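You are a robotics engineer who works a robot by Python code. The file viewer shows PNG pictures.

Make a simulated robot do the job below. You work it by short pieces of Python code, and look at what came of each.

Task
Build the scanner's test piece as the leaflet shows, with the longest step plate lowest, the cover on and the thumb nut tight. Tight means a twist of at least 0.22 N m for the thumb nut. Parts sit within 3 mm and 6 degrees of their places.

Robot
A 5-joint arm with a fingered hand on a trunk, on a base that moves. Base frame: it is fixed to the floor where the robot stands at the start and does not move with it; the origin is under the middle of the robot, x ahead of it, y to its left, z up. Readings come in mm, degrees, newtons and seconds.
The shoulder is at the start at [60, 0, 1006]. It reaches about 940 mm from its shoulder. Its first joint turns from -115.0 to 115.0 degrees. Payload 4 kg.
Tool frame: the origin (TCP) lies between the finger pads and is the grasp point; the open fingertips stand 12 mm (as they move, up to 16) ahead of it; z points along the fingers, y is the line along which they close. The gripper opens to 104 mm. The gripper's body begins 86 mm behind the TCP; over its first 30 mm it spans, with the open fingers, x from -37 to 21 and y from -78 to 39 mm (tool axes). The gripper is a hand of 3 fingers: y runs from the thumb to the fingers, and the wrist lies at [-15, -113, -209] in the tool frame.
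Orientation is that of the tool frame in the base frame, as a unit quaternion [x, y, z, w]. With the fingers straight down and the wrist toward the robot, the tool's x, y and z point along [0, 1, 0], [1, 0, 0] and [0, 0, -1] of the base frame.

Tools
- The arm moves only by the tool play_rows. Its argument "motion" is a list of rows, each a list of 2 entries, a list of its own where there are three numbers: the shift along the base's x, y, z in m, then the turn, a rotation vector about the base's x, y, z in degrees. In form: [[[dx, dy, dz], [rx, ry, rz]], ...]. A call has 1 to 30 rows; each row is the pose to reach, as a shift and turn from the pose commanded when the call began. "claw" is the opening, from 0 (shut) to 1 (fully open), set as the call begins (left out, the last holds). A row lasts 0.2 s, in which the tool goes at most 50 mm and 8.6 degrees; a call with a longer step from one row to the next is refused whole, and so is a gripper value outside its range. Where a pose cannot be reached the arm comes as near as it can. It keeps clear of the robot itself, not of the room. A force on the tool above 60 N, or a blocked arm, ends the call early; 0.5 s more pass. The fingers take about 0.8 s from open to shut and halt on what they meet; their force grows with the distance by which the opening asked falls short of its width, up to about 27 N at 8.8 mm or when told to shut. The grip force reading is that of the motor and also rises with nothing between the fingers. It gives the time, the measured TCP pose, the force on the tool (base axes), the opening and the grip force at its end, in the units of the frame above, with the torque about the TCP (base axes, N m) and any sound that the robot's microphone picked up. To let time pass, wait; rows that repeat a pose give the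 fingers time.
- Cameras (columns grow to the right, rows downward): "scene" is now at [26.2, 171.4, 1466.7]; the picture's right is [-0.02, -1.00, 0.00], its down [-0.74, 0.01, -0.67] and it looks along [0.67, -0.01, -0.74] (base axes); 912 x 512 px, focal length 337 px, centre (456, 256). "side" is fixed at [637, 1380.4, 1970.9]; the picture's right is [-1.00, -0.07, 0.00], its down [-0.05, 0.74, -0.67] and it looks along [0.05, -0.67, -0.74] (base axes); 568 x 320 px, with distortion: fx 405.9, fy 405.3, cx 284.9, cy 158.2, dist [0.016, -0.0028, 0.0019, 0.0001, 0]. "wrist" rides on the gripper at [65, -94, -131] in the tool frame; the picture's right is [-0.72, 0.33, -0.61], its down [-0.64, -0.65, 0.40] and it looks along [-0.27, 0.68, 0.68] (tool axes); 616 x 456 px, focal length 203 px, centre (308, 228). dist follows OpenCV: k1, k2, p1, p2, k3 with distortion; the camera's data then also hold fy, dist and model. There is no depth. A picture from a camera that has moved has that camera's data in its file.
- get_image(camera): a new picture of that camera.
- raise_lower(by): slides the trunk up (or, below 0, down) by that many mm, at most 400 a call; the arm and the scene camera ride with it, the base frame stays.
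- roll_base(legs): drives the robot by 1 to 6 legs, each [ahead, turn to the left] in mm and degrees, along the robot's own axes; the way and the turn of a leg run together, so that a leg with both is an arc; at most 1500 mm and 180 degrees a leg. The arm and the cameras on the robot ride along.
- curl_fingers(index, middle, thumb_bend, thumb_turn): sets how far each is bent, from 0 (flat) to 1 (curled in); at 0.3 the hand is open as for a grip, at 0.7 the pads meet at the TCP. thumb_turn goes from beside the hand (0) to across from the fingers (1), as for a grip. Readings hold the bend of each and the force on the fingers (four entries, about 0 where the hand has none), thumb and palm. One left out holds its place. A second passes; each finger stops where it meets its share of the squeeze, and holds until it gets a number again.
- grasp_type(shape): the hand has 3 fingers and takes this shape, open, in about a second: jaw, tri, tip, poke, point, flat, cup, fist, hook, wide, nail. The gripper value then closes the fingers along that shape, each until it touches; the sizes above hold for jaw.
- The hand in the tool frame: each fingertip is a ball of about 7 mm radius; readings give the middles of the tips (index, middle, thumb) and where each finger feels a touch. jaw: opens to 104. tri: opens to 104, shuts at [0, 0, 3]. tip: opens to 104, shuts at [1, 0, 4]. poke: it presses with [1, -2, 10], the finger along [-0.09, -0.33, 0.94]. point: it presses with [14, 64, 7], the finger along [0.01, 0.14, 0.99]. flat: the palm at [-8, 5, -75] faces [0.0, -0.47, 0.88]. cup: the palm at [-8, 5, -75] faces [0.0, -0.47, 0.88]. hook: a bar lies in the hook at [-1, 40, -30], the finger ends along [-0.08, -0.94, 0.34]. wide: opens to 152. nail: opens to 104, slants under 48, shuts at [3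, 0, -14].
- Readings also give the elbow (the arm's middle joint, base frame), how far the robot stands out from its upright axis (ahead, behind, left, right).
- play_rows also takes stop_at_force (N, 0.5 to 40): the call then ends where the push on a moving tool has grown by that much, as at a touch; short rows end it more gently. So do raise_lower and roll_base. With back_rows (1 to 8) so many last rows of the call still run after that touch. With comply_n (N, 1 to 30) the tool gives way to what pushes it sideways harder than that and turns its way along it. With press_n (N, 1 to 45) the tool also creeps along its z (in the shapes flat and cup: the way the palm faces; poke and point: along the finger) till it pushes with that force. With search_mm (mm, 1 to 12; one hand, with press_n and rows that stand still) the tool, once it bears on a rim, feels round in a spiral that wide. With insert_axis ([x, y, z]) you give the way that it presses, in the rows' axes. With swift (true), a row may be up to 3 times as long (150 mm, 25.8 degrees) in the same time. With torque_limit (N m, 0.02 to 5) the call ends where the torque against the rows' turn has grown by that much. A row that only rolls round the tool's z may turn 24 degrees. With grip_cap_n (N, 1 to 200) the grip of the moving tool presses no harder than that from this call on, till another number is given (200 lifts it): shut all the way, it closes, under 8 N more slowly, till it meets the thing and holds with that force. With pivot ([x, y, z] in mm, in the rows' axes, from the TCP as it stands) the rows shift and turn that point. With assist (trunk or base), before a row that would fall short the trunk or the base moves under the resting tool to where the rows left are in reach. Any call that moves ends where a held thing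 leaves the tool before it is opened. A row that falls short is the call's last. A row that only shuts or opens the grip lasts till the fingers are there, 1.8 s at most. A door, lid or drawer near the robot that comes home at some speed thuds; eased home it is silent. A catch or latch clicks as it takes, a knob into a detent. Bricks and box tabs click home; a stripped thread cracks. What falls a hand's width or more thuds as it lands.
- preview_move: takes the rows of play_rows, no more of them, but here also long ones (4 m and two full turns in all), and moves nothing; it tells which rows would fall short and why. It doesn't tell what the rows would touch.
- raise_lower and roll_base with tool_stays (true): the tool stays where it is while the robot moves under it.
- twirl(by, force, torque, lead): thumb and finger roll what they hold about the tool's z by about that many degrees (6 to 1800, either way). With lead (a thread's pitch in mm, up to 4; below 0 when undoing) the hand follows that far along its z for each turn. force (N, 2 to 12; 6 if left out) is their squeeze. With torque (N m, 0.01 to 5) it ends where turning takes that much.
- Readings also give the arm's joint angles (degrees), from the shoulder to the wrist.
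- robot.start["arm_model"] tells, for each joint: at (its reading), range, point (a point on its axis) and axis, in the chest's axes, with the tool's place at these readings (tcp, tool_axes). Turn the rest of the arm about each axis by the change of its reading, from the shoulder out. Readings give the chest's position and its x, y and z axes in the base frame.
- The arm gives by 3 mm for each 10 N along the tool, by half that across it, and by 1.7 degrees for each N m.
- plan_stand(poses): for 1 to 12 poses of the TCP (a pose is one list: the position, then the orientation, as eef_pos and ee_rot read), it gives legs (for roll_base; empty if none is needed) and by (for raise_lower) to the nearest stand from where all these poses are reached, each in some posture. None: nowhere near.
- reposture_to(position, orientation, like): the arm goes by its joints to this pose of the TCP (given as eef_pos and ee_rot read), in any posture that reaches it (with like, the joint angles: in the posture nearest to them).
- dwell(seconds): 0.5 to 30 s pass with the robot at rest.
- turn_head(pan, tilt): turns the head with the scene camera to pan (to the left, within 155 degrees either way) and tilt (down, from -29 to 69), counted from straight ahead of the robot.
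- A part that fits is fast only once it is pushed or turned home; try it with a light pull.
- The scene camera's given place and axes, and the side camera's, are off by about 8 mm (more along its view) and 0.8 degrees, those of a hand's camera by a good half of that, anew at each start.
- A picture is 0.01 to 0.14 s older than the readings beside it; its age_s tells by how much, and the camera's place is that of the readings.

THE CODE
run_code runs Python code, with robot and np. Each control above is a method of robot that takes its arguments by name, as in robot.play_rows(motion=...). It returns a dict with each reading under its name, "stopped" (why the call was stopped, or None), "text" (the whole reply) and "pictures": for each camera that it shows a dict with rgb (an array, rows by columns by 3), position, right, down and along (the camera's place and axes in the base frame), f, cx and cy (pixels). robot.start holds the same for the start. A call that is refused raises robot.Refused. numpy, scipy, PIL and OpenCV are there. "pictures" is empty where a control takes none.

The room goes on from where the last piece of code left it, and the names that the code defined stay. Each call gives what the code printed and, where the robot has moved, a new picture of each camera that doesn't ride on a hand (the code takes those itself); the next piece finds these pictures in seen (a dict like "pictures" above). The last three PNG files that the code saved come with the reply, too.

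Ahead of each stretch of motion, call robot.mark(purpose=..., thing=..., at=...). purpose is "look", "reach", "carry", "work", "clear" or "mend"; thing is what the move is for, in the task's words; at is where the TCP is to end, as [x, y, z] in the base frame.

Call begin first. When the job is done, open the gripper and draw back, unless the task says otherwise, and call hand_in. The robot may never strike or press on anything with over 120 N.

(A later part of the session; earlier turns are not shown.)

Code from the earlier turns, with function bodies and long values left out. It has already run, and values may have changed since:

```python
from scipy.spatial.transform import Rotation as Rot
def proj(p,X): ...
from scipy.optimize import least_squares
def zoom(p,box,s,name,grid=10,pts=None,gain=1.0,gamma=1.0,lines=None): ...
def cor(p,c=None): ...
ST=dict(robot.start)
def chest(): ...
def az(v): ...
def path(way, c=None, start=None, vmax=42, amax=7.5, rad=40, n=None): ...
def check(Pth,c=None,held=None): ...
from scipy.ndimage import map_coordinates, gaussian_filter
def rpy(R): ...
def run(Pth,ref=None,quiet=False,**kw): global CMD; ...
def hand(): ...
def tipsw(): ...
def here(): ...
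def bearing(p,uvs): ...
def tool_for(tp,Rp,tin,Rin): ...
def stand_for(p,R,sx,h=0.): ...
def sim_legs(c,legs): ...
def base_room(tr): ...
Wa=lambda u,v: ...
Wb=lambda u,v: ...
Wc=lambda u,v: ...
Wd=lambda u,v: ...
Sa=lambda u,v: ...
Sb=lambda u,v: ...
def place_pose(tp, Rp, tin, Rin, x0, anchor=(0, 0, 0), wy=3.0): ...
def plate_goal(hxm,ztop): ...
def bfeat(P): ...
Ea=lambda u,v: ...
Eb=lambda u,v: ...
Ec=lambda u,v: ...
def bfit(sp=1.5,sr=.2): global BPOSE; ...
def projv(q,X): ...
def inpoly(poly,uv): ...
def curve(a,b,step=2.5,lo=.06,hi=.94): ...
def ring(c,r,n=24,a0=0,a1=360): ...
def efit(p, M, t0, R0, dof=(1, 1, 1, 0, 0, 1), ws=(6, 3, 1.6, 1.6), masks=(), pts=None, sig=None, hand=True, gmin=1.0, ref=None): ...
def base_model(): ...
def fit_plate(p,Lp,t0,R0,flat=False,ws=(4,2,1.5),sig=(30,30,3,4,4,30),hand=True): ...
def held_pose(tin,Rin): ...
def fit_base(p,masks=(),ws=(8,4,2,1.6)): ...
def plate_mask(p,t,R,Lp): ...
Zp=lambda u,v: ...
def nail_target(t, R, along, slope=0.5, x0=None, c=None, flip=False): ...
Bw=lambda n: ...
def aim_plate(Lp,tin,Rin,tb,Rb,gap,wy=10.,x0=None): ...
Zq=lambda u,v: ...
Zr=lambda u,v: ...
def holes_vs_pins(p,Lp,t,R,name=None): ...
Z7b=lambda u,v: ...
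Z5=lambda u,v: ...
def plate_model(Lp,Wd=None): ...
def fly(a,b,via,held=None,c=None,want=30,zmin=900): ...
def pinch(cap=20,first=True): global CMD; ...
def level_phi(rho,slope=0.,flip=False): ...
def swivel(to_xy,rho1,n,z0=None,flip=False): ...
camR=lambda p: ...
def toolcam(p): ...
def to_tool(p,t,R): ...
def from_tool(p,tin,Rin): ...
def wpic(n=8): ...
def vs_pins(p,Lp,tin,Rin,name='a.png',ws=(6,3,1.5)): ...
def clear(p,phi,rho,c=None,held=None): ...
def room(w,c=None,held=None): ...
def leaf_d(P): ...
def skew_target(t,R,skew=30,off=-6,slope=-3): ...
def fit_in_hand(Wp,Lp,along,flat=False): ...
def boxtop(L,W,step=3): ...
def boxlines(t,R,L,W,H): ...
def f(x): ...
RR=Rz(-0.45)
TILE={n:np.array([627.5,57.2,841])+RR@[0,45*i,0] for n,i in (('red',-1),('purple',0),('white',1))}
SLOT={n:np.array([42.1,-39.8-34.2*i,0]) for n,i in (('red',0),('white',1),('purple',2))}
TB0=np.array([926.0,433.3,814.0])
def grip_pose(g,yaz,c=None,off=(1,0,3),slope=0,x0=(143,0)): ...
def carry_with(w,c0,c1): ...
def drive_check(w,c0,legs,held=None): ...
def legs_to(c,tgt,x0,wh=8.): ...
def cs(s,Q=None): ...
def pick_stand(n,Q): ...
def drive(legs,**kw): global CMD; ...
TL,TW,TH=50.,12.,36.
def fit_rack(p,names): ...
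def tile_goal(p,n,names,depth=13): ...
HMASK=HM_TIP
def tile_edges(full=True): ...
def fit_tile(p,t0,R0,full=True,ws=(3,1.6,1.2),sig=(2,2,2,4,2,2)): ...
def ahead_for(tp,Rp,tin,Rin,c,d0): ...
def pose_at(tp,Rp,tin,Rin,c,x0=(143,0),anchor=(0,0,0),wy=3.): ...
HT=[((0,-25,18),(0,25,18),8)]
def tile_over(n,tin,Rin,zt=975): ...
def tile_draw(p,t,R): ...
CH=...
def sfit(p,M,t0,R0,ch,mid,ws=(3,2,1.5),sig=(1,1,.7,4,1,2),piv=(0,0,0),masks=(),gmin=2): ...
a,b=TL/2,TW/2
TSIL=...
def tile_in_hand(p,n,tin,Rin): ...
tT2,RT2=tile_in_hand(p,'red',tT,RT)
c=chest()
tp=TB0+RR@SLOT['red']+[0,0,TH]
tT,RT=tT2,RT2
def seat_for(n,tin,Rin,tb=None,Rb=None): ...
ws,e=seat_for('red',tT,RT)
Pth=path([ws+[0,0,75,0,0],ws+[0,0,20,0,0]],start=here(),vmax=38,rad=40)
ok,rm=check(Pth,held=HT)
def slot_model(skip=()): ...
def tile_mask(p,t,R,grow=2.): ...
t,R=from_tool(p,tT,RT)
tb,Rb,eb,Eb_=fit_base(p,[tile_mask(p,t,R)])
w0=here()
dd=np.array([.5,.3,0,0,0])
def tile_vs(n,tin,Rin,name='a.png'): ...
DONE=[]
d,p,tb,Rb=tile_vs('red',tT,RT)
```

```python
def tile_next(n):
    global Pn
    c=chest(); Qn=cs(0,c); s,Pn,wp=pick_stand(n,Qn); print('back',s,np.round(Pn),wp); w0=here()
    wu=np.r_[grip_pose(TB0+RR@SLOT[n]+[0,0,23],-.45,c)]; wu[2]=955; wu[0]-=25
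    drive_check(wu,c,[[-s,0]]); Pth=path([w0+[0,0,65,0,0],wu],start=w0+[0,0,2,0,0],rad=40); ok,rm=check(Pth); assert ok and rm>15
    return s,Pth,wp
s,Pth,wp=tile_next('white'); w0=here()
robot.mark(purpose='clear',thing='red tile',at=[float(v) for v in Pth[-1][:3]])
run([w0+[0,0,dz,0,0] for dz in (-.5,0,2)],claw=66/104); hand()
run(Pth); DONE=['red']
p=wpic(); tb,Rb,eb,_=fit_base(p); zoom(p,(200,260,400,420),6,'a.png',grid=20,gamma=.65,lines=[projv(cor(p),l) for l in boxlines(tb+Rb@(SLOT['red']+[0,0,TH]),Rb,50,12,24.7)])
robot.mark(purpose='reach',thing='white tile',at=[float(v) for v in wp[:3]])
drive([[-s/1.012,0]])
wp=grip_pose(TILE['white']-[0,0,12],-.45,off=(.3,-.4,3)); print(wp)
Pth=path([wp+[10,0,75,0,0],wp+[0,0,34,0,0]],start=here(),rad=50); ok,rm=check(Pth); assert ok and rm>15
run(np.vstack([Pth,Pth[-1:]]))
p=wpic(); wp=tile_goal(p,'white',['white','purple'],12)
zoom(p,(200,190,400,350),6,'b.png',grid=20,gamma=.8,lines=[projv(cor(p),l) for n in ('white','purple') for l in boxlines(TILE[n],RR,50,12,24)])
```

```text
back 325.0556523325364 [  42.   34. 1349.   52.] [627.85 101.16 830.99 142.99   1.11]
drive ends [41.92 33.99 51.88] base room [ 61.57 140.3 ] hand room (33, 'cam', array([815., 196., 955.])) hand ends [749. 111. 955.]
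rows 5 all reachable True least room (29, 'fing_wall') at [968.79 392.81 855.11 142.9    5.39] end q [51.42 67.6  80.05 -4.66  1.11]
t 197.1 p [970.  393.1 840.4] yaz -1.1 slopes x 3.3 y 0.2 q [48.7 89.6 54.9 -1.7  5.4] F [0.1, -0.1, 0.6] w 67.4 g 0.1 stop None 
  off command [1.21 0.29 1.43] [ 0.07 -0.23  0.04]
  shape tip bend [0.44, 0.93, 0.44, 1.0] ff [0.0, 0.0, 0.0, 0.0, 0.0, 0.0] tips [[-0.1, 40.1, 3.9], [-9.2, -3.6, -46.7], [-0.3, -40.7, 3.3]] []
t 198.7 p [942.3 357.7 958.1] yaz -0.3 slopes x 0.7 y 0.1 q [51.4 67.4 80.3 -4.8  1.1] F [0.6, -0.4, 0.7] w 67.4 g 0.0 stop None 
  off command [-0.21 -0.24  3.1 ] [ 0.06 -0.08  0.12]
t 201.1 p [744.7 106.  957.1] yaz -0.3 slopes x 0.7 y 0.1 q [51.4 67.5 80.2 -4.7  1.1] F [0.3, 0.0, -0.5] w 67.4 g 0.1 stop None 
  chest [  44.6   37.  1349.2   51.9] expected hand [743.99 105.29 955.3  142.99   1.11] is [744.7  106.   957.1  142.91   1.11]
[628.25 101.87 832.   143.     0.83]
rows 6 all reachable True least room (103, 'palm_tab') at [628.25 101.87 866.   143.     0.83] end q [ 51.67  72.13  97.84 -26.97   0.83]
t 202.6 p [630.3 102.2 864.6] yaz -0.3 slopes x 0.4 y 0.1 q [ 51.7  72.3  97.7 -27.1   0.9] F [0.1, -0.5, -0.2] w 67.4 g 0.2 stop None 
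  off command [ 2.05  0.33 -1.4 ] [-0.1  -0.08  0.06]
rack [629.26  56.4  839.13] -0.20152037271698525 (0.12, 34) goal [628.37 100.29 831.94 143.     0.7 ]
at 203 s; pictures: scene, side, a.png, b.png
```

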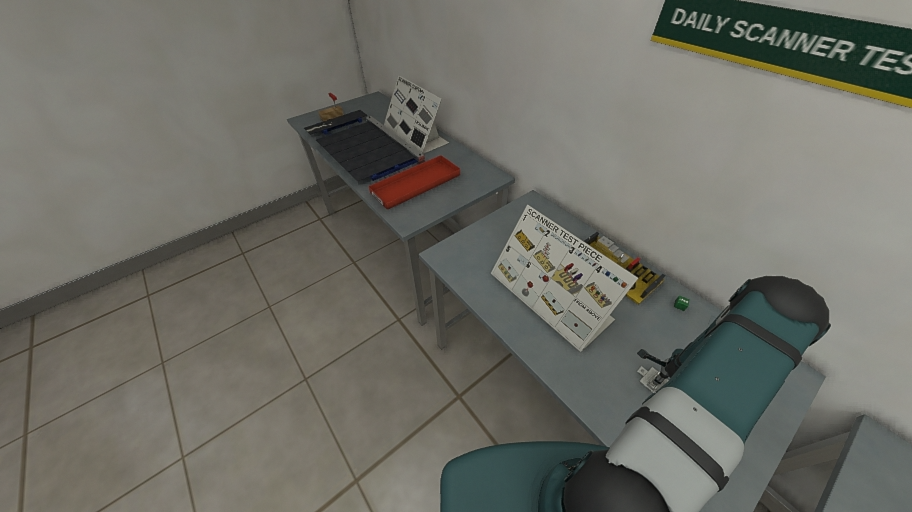

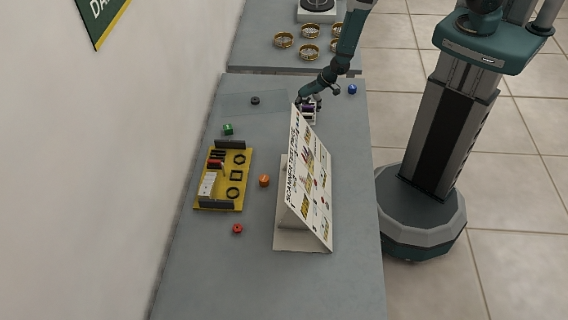

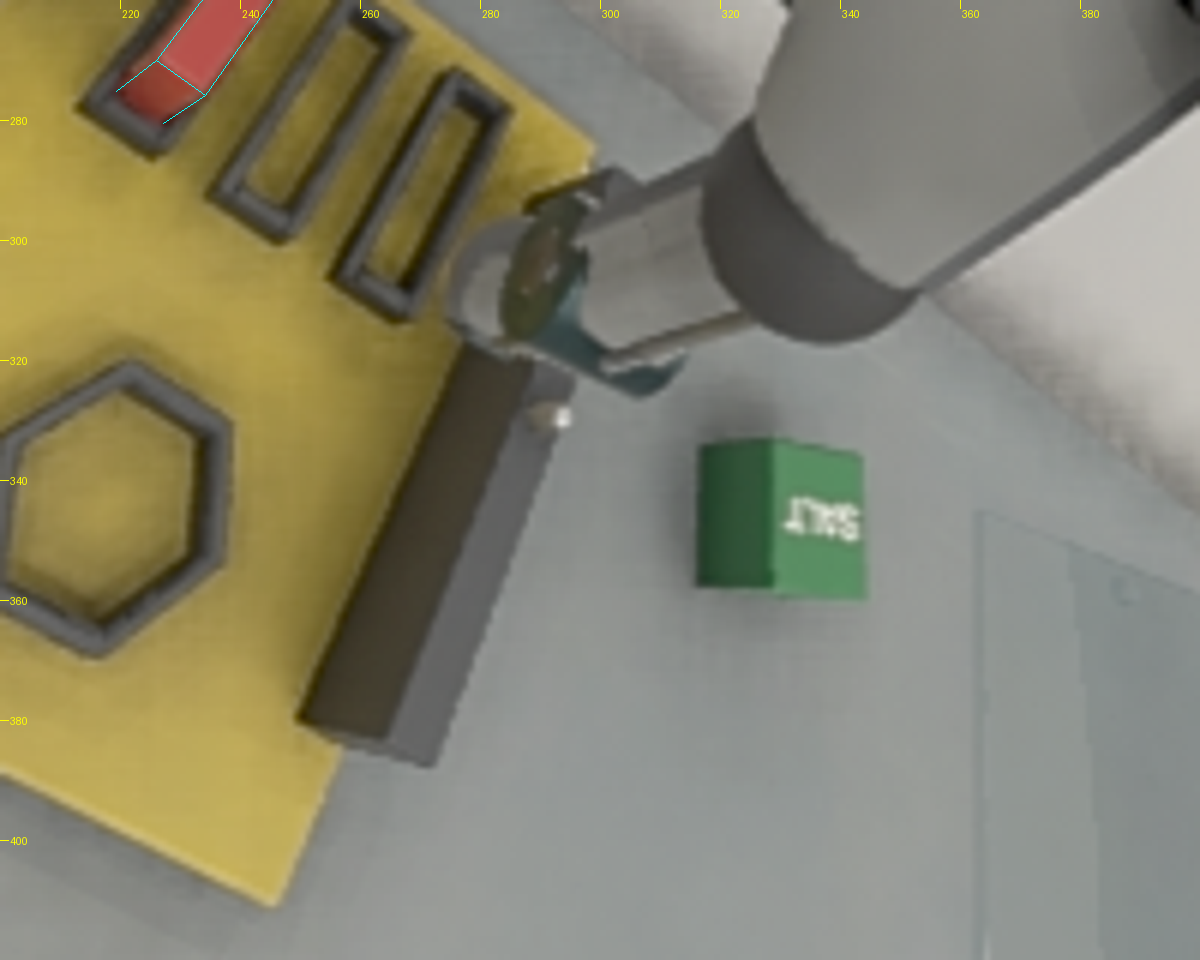

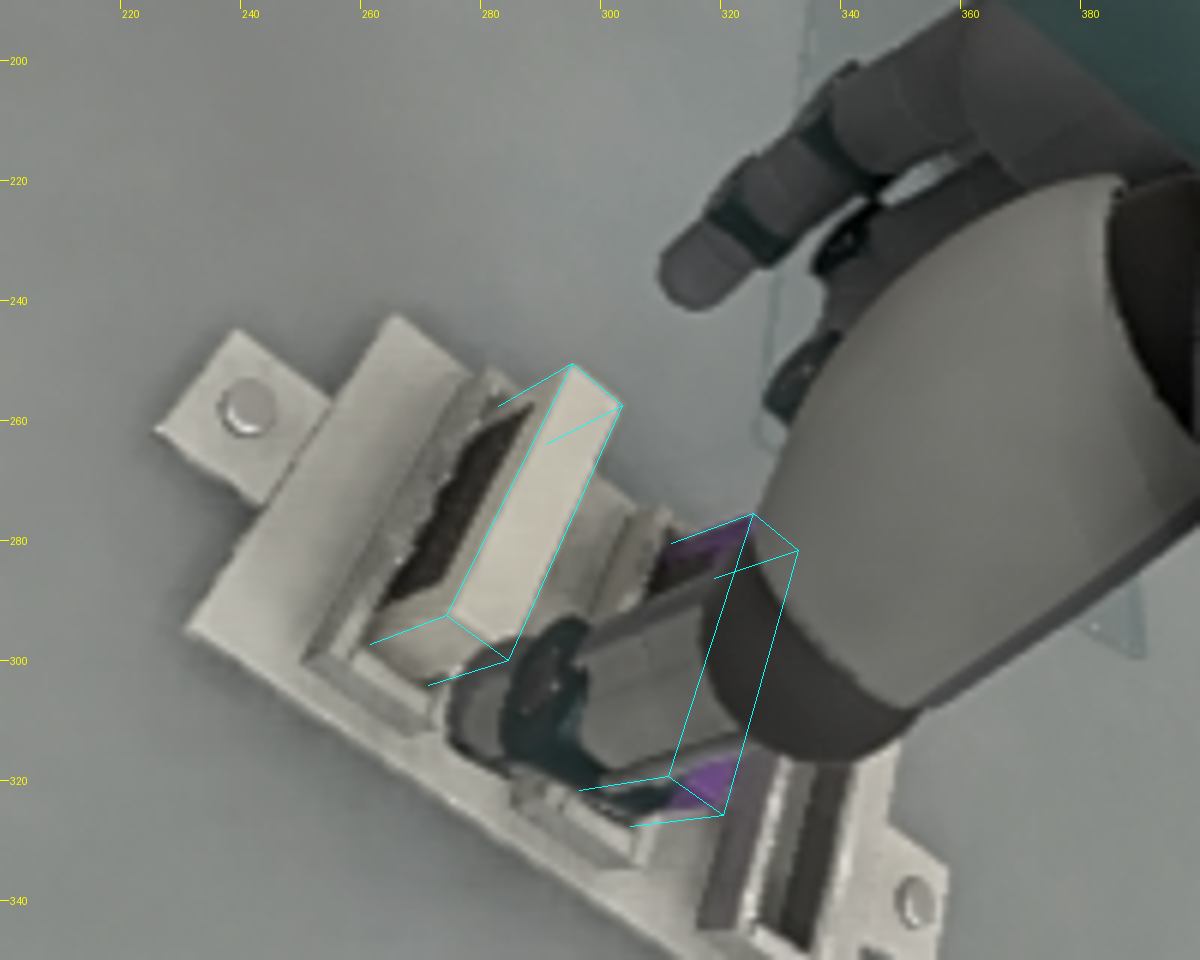

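```python
def fit_rack(p,names):
    M=np.vstack([boxtop(TL,TW)+np.r_[RR.T@(TILE[n]-TILE['purple']),0,0,0] for n in names]); return efit(p,M,TILE['purple'],RR,dof=(1,1,0,0,0,0),ws=(3,1.6,1.2))
def tile_pick(p,n):
    wp=tile_goal(p,n,[n],12.5)
    run(path([wp+[0,0,18,0,0],wp],start=here(),vmax=18,rad=8))
    r=run([wp]*2,claw=0,grip_cap_n=14); hand(); assert 40<ST['gripper_width' if 'gripper_width' in ST else [k for k in ST if 'open' in k or 'width' in k][0]]<50
    p=wpic(); t,R,e,E=sfit(p,np.vstack([curve((-25,-6,0),(25,-6,0),2),curve((25,-6,0),(25,6,0),1.5,.2,.8)]),TILE[n],RR,CH[n],(0,0,-18),sig=(2,2,.5,.1,.1,1)); print('at grip',t,rpy(R),e)
    zoom(p,(260,220,340,310),8,'b.png',grid=10,gamma=.8,lines=tile_draw(p,t,R),pts=E)
    tin,Rin=to_tool(p,t,R); Pth,d,ws=tile_over(n,tin,Rin,965)
    robot.mark(purpose='carry',thing=n+' tile',at=[float(v) for v in ws[:3]])
    run(Pth); hand(); tin,Rin=tile_in_hand(wpic(),n,tin,Rin); d2=ahead_for(TB0+RR@SLOT[n]+[0,0,TH],RR,tin,Rin,chest(),400.); print(tin,'drive',d,d2); return tin,Rin,d,d2
print([k for k in ST])
```

```text
['stopped', 'text', 'time', 'eef_pos', 'ee_rot', 'force', 'wrist_torque', 'width', 'gripper_force', 'shape', 'bend', 'finger forces', 'fingertips', 'joint angles', 'elbow', 'trunk travel left (down, up)', 'robot x, y, heading', 'stands out', 'chest position', 'chest axes', 'head pan, tilt', 'pictures', 'arm_model', "joints allow a turn about the tool's z of", 'touch', 'stopped in row 6', 'stopped in row 5', 'mean force', 'stopped in row 8', 'stopped in row 9', 'stopped in row 4', 'out of reach, approached as far as the arm can', 'the tool went since the first touch', 'stopped in row 1']
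at 203 s; pictures: none, as the robot has not moved
```

```python
tT,RT,d1,d2=tile_pick(p,'white')
```

```text
rack [627.67  57.18 841.  ] -0.45 (0.21, 32) goal [626.98 101.07 833.31 143.     0.8 ]
t 203.7 p [627.6 101.9 832.7] yaz -0.5 slopes x 0.4 y 0.1 q [ 51.8  77.5  93.5 -28.    0.8] F [0.3, -0.2, -0.6] w 67.4 g 0.0 stop None 
  off command [ 0.62  0.83 -0.61] [-0.08 -0.08 -0.06]
t 206.3 p [628.4 100.8 832.7] yaz -0.5 slopes x 0.4 y 0.1 q [ 51.9  77.5  93.5 -28.1   0.8] F [1.5, -0.1, 0.1] w 43.4 g 14.7 stop None 
  off command [ 1.42 -0.27 -0.61] [-0.08 -0.08 -0.05]
  shape tip bend [0.54, 1.0, 0.52, 1.0] ff [13.8, 0.0, 0.1, 0.0, 12.0, 0.0] tips [[-0.2, 28.7, 4.0], [-9.2, -3.0, -58.0], [0.1, -31.3, 2.7]] ['touch: [[-0.3, 24.3, 3.8], -, [-0.1, -25.8, 3.1]]']
at grip [627.81 100.17 841.07] [-0.7  0.   0. ] (0.1, 28, array([-0.03, -2.03,  0.07,  0.  , -0.  , -0.25]))
drive 325.3053505805142 [ 247.  292. 1350.   52.] seat [967.65 359.65 842.59 143.03   0.87] [-0. -0. -0.]
drive ends [246.74 292.38  51.9 ] base room [ 50.69 138.64] hand room (37, 'fing_wall', array([961., 351., 965.])) hand ends [961. 351. 965.]
rows 5 all reachable True least room (107, 'upper_mast') at [661.59 101.71 910.91 143.01   0.82] end q [51.53 68.92 74.71 -0.6   0.87]
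t 208.5 p [767.2 102.5 964.4] yaz -0.5 slopes x 0.5 y -0.2 q [51.7 69.  74.5 -0.4  0.9] F [0.1, 1.7, 0.5] w 42.6 g 14.0 stop None 
  off command [ 0.3  -1.17 -0.6 ] [-0.04  0.13 -0.16]
  shape tip bend [0.54, 1.0, 0.52, 1.0] ff [13.2, 0.1, 0.0, 0.0, 13.3, 0.0] tips [[0.1, 28.0, 4.3], [-9.2, -3.0, -58.0], [0.1, -31.3, 2.7]] ['touch: [[-0.2, 24.2, 3.9], -, [-0.1, -26.5, 2.2]]']
tile [766.57 101.89 971.59] [-0.52 -0.07 -0.42] (0.08, 72, array([ 0.16, -0.12, -0.31, -0.47,  0.06,  0.17]))
[-0.6   0.05 -7.1 ] drive 325.3053505805142 317.804300824943
at 209 s; pictures: scene, side, b.png, a.png
```

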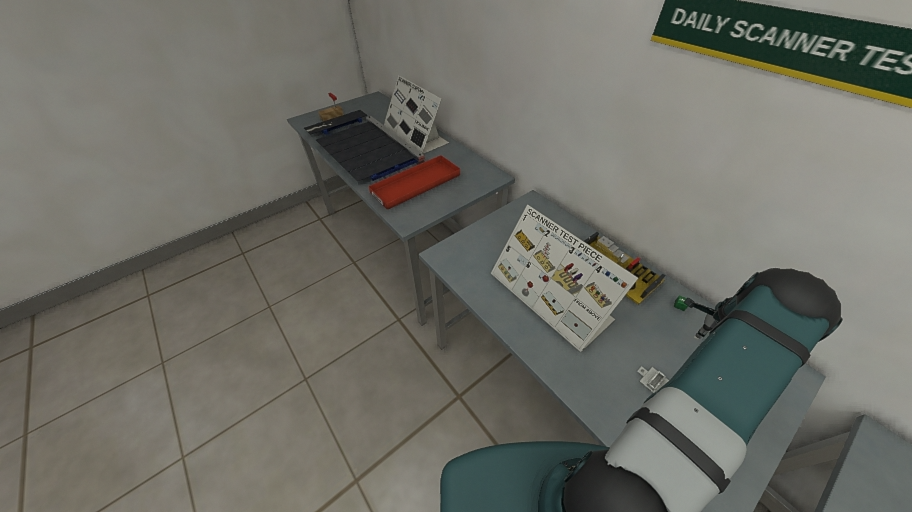

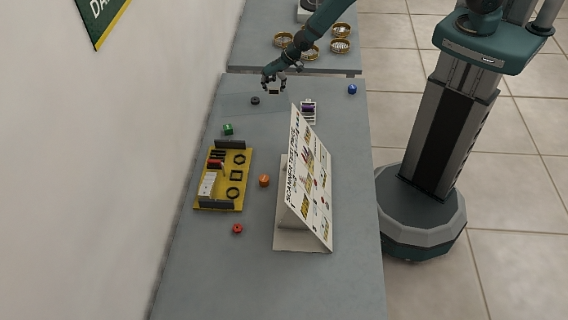

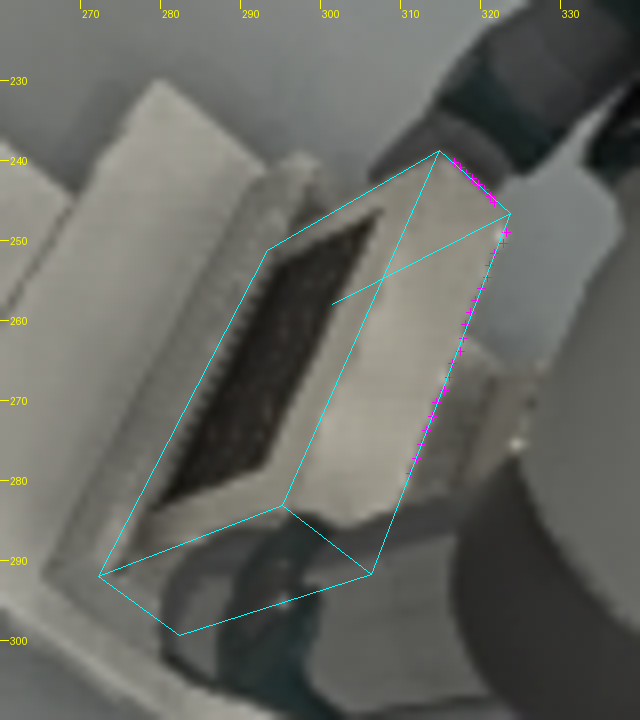

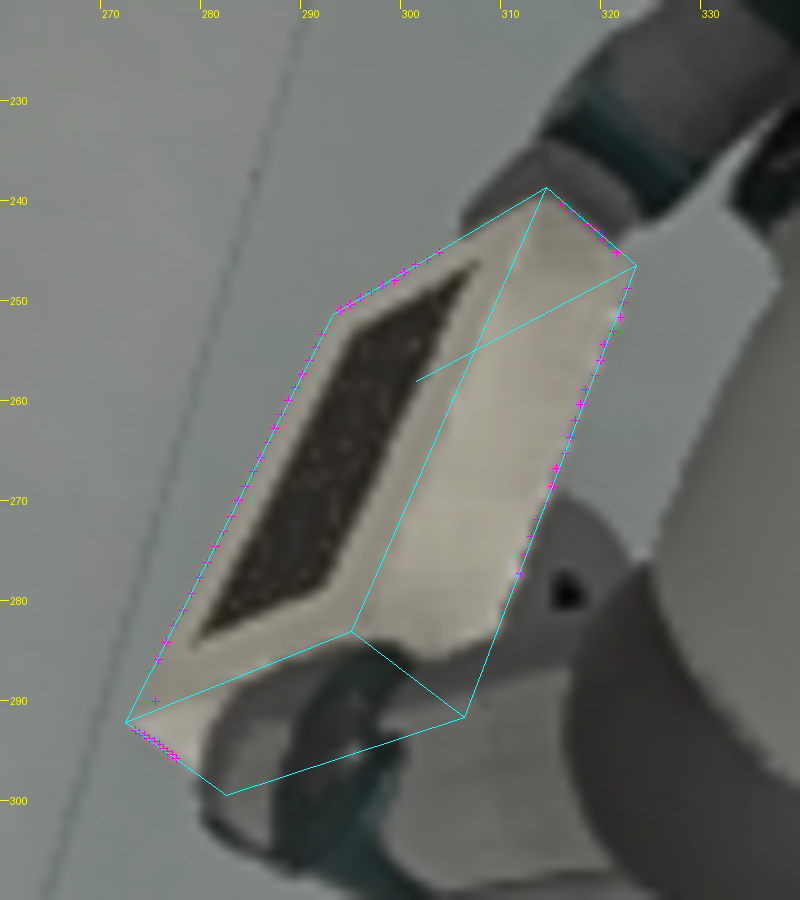

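```python
def tile_bring(n,tin,Rin,d):
    drive([[d,0]]); ws,e=seat_for(n,tin,Rin); print(ws,e)
    Pth=path([ws+[0,0,75,0,0],ws+[0,0,20,0,0]],start=here(),vmax=38,rad=40); ok,rm=check(Pth,held=HT); assert ok and rm>15
    run(np.vstack([Pth,Pth[-1:]])); return tile_vs(n,tin,Rin)
d,p,tb,Rb=tile_bring('white',tT,RT,321)
```

```text
t 210.5 p [966.7 357.5 963.1] yaz -0.5 slopes x 0.4 y -0.1 q [51.8 69.  74.5 -0.5  0.8] F [0.0, 0.8, -1.1] w 42.6 g 13.7 stop None 
  chest [ 246.1  293.2 1349.3   51.9] expected hand [967.   360.47 963.9  143.03   0.87] is [966.7  357.5  963.1  143.08   0.74]
[967.48 359.83 842.91 142.97   1.05] [-0.37 -0.   -0.03]
rows 5 all reachable True least room (31, 'fing_wall') at [966.91 358.15 950.59 143.05   0.82] end q [51.59 84.43 61.57 -3.03  1.05]
t 212.1 p [967.1 356.8 862.9] yaz -0.5 slopes x 0.6 y -0.0 q [51.6 84.4 61.5 -2.9  1. ] F [-0.8, 0.2, -0.5] w 42.0 g 13.9 stop None 
  off command [-0.38 -3.03 -0.01] [ 0.02  0.03 -0.1 ]
base [925.96 434.07 813.95] -0.38 (0.19, 141) tile [966.37 357.96 870.67] [-0.42  0.02 -0.37] slot rim - tile bottom [ 1.19  2.06 -9.41]
at 212 s; pictures: scene, side, a.png
```

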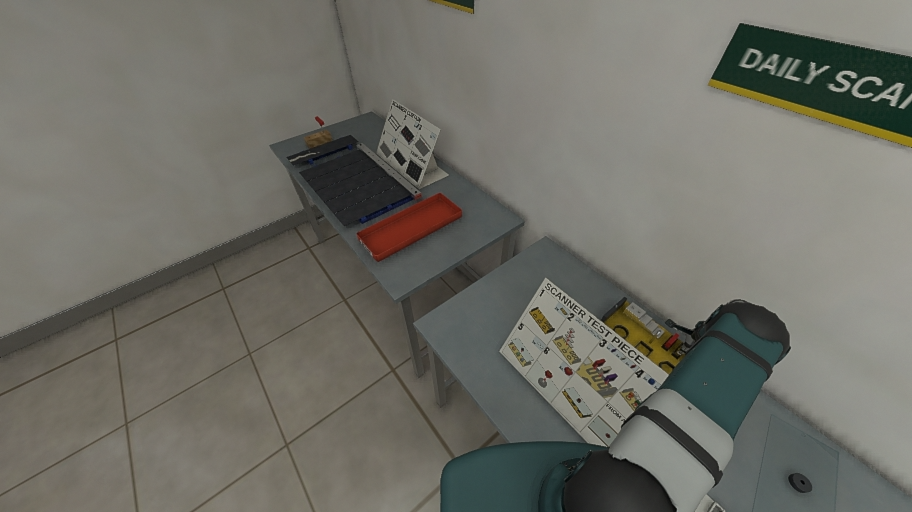

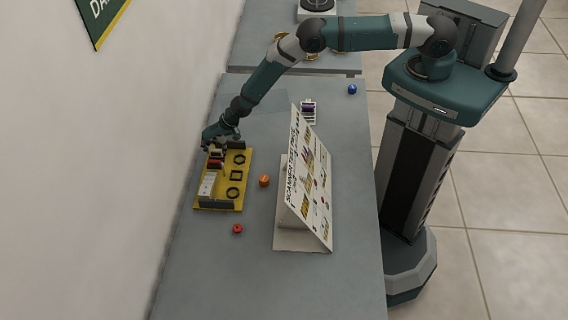

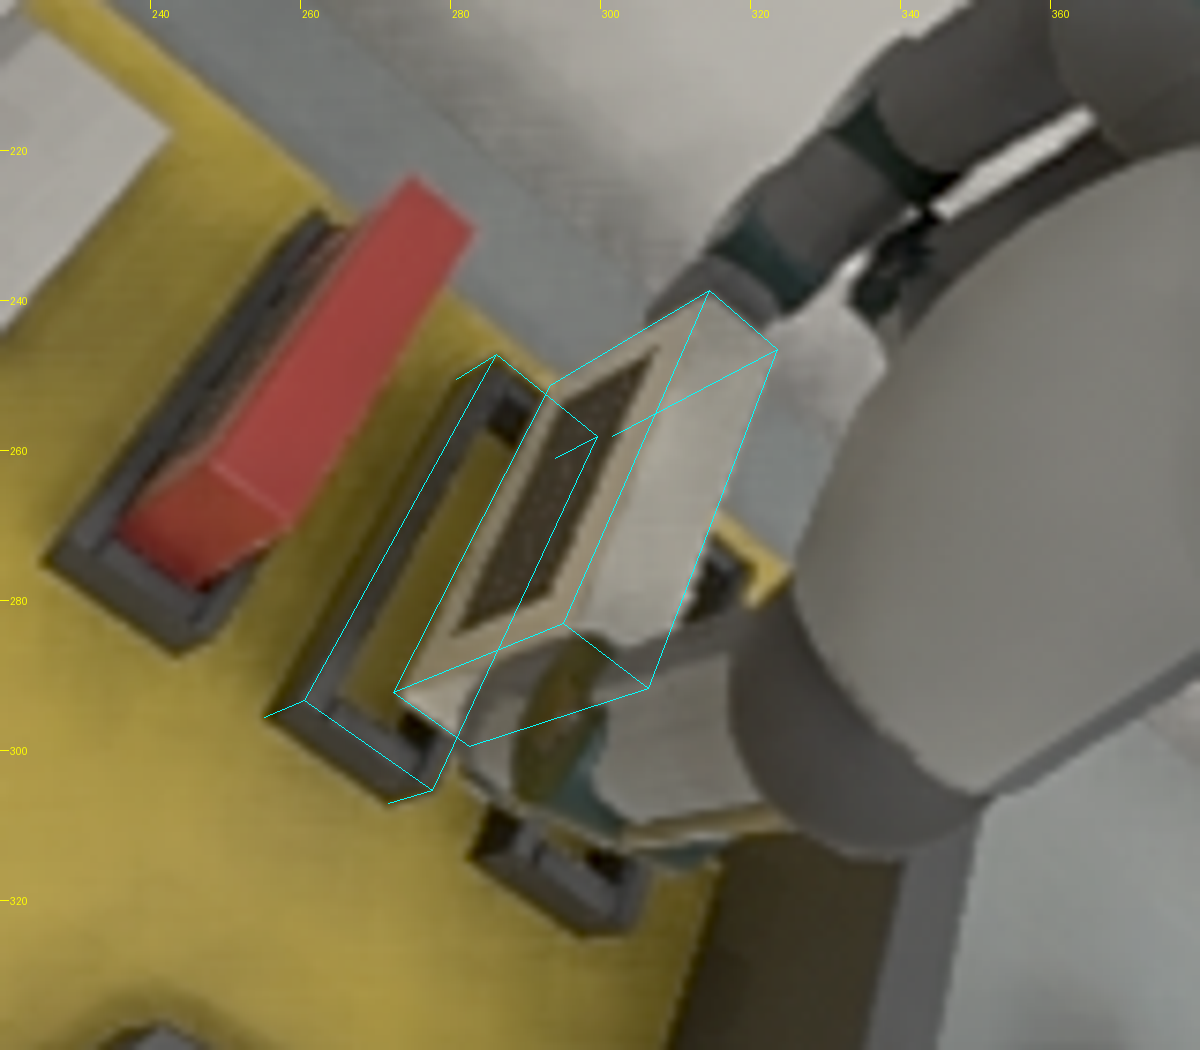

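```python
def tile_insert(n,tin,Rin,d):
    w0=here(); robot.mark(purpose='work',thing=n+' tile',at=[float(w0[0]+d[0]),float(w0[1]+d[1]),float(w0[2]+d[2]-11.3)])
    if np.hypot(*d[:2])>1.0:
        run([w0+[d[0]*k,d[1]*k,z,0,0] for k,z in ((.8,-2.5),(1,d[2]+3.5))]); d,p,tb,Rb=tile_vs(n,tin,Rin,'b.png'); w0=here()
        if np.hypot(*d[:2])>2.0: return d
    D=-d[2]+11.3+1.5; zs=list(np.arange(2.5,D-2,3.7))+[D-1.3,D]
    r=run([w0+[d[0],d[1],-z,0,0] for z in zs],stop_at_force=6); hand(); return tile_vs(n,tin,Rin)[0]
d=tile_insert('white',tT,RT,d)
```

```text
t 213.0 p [968.5 359.8 859.4] yaz -0.3 slopes x 0.7 y -0.1 q [51.4 85.6 59.9 -2.5  1.1] F [0.5, 0.5, 0.0] w 42.0 g 14.2 stop None 
  off command [-0.17 -2.1   2.41] [ 0.1   0.11 -0.12]
base [925.68 434.86 814.59] -0.37 (0.18, 139) tile [968.18 360.75 866.27] [-0.37 -0.   -0.33] slot rim - tile bottom [-0.87  0.04 -4.39]
t 214.5 p [968.1 361.  842.7] yaz -0.3 slopes x 0.7 y -0.1 q [51.5 88.5 56.8 -2.3  1.1] F [-0.1, -0.5, 2.3] w 42.0 g 14.6 stop None 
  off command [ 0.3  -0.94  2.89] [ 0.1   0.11 -0.12]
  shape tip bend [0.54, 1.0, 0.52, 1.0] ff [13.2, 0.0, 0.0, 0.1, 13.3, 0.0] tips [[0.1, 28.0, 4.3], [-9.2, -3.0, -58.0], [-1.7, -32.2, 3.4]] ['touch: [[0.9, 23.3, 4.1], -, [-1.3, -27.0, 3.0]]']
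base [924.3  433.49 815.64] -0.38 (0.24, 134) tile [965.89 359.54 850.41] [-0.38 -0.04 -0.32] slot rim - tile bottom [ 0.05 -0.13 12.53]
at 214 s; pictures: scene, side, b.png, a.png
```

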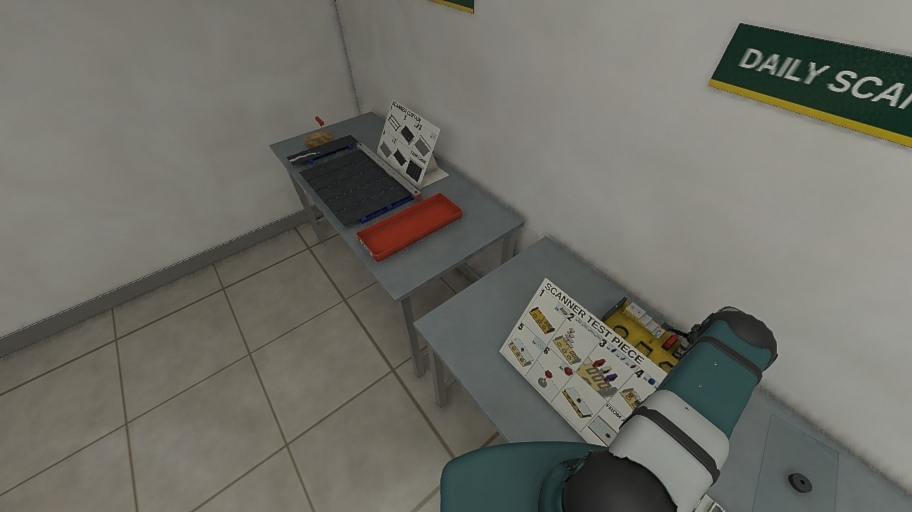

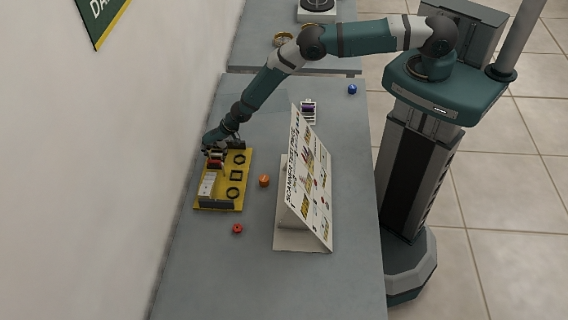

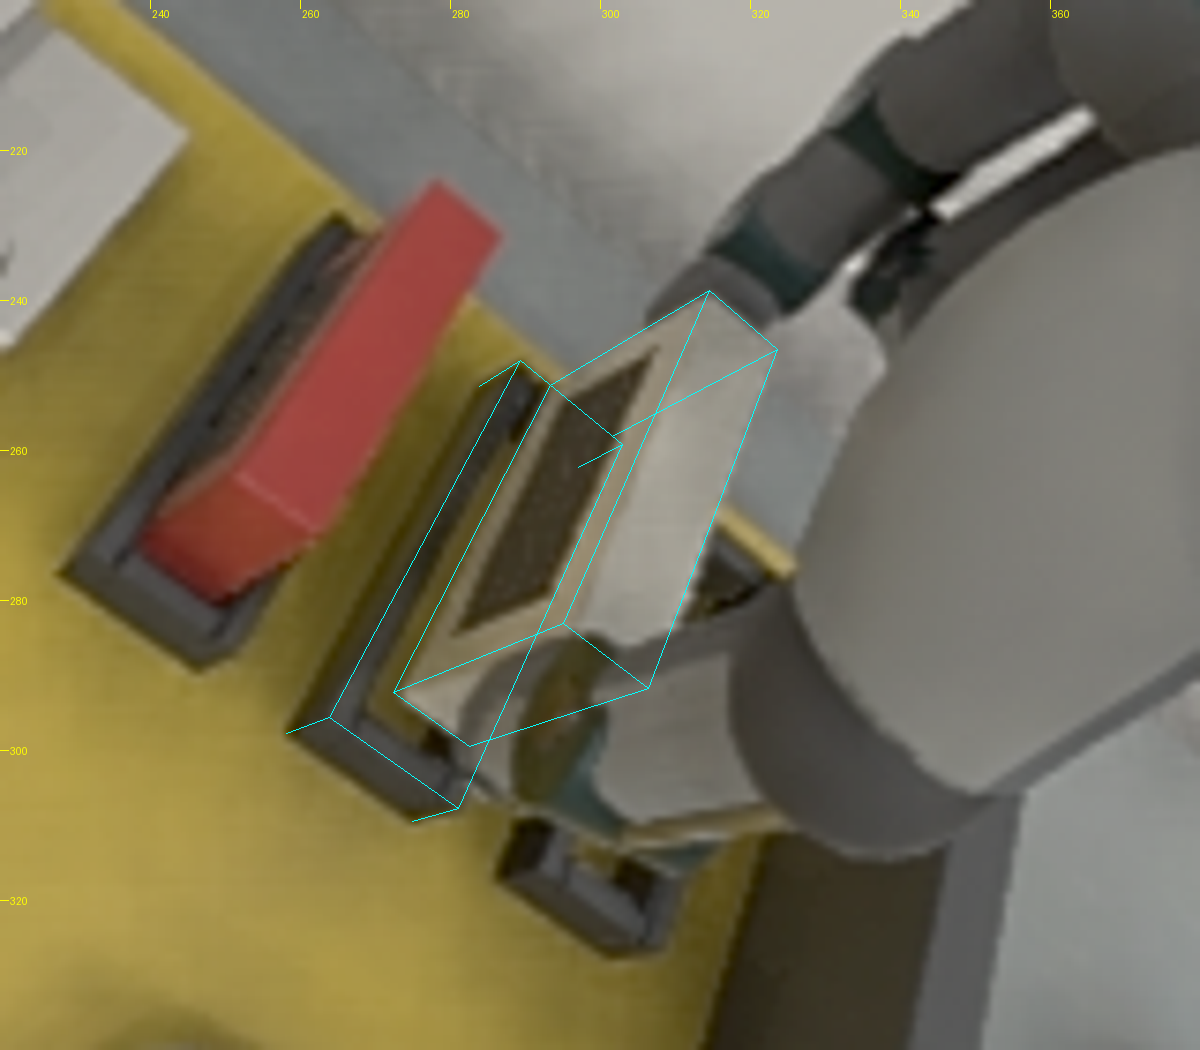

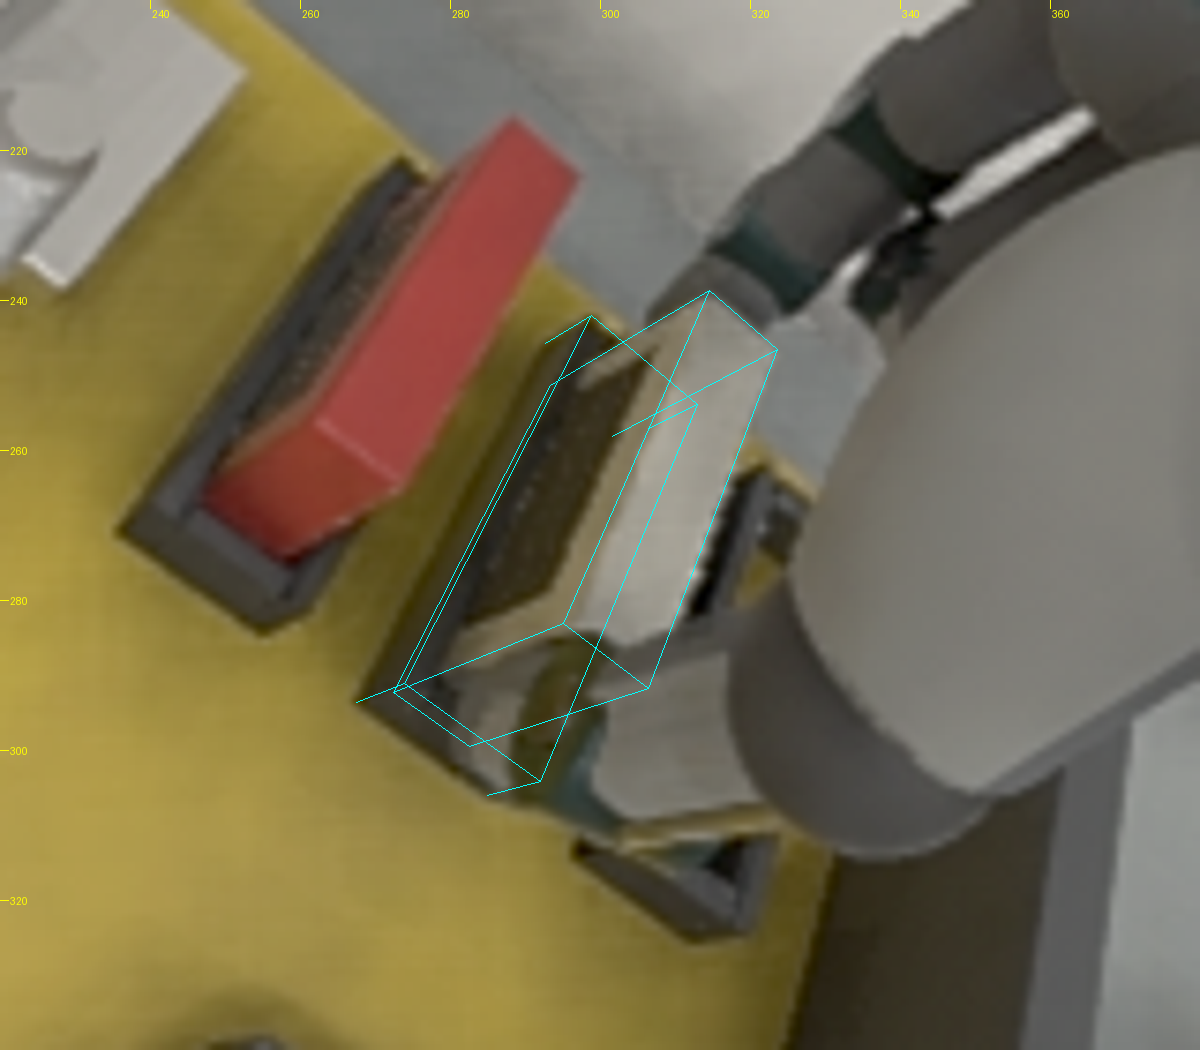

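```python
s,Pth,wp=tile_next('purple'); w0=here()
robot.mark(purpose='clear',thing='white tile',at=[float(v) for v in Pth[-1][:3]])
run([w0+[0,0,dz,0,0] for dz in (0,.5,2)],claw=66/104)
run(Pth); DONE=['red','white']
p=wpic(); PG=p; tb,Rb,eb,_=fit_base(p); zoom(p,(150,190,380,380),5.5,'a.png',grid=20,gamma=.65,lines=[projv(cor(p),l) for n in DONE for l in boxlines(tb+Rb@(SLOT[n]+[0,0,TH]),Rb,50,12,24.7)])
robot.mark(purpose='reach',thing='purple tile',at=[float(v) for v in wp[:3]])
drive([[-s,0]])
wp=grip_pose(TILE['purple']-[0,0,12.5],-.45,off=(.3,-.4,3)); print(wp)
Pth=path([wp+[10,0,75,0,0],wp+[0,0,34,0,0]],start=here(),rad=50); ok,rm=check(Pth); assert ok and rm>15
run(np.vstack([Pth,Pth[-1:]]))
p=wpic(); wp=tile_goal(p,'purple',['purple'],12.5)
zoom(p,(200,190,400,350),6,'b.png',grid=20,gamma=.8,lines=[projv(cor(p),l) for n in ('purple',) for l in boxlines(TILE[n],RR,50,12,24)])
```

```text
back 346.66786299272275 [  32.   19. 1350.   52.] [627.49  56.28 831.02 142.98  -2.41]
drive ends [31.77 18.61 51.9 ] base room [ 58.86 138.82] hand room (48, 'cam', array([835., 187., 955.])) hand ends [735.  60. 955.]
rows 5 all reachable True least room (30, 'fing_wall') at [967.8  361.94 857.81 142.97   1.05] end q [54.36 67.41 80.75 -5.19 -2.41]
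t 216.1 p [967.2 360.1 842.5] yaz -0.3 slopes x 0.7 y -0.1 q [51.4 88.2 57.3 -2.6  1.1] F [-0.2, -0.1, -0.1] w 69.0 g 0.0 stop None 
  off command [-0.6  -1.84  0.69] [ 0.1   0.11 -0.11]
t 217.7 p [942.  323.2 955.5] yaz -0.6 slopes x -1.4 y 0.1 q [54.4 67.3 80.6 -5.  -2.3] F [-0.1, 0.2, 0.2] w 69.0 g 0.1 stop None 
  off command [-0.24 -0.65  0.5 ] [ 0.07 -0.09 -0.09]
t 220.0 p [729.8  52.5 955.9] yaz -0.6 slopes x -1.6 y 0.0 q [54.5 67.2 80.8 -5.  -2.4] F [0.5, -0.1, -0.2] w 69.0 g 0.1 stop None 
  chest [  33.9   22.4 1349.4   51.9] expected hand [730.04  54.65 954.2  142.98  -2.41] is [729.8   52.5  955.9  142.96  -2.58]
[627.9   56.98 831.51 142.97  -2.79]
rows 5 all reachable True least room (103, 'palm_tab') at [627.9   56.98 865.51 142.97  -2.79] end q [ 54.57  72.7   95.55 -25.28  -2.79]
t 221.4 p [628.8  56.4 865.2] yaz -0.6 slopes x -1.5 y 0.0 q [ 54.5  72.9  95.3 -25.2  -2.4] F [0.5, 0.1, -0.9] w 69.0 g 0.1 stop None 
  off command [ 0.9  -0.58 -0.31] [ 0.22 -0.01 -0.18]
rack [627.77  56.17 841.  ] -0.45 (0.24, 33) goal [628.14  55.63 832.45 142.96  -3.09]
at 221 s; pictures: scene, side, a.png, b.png
```

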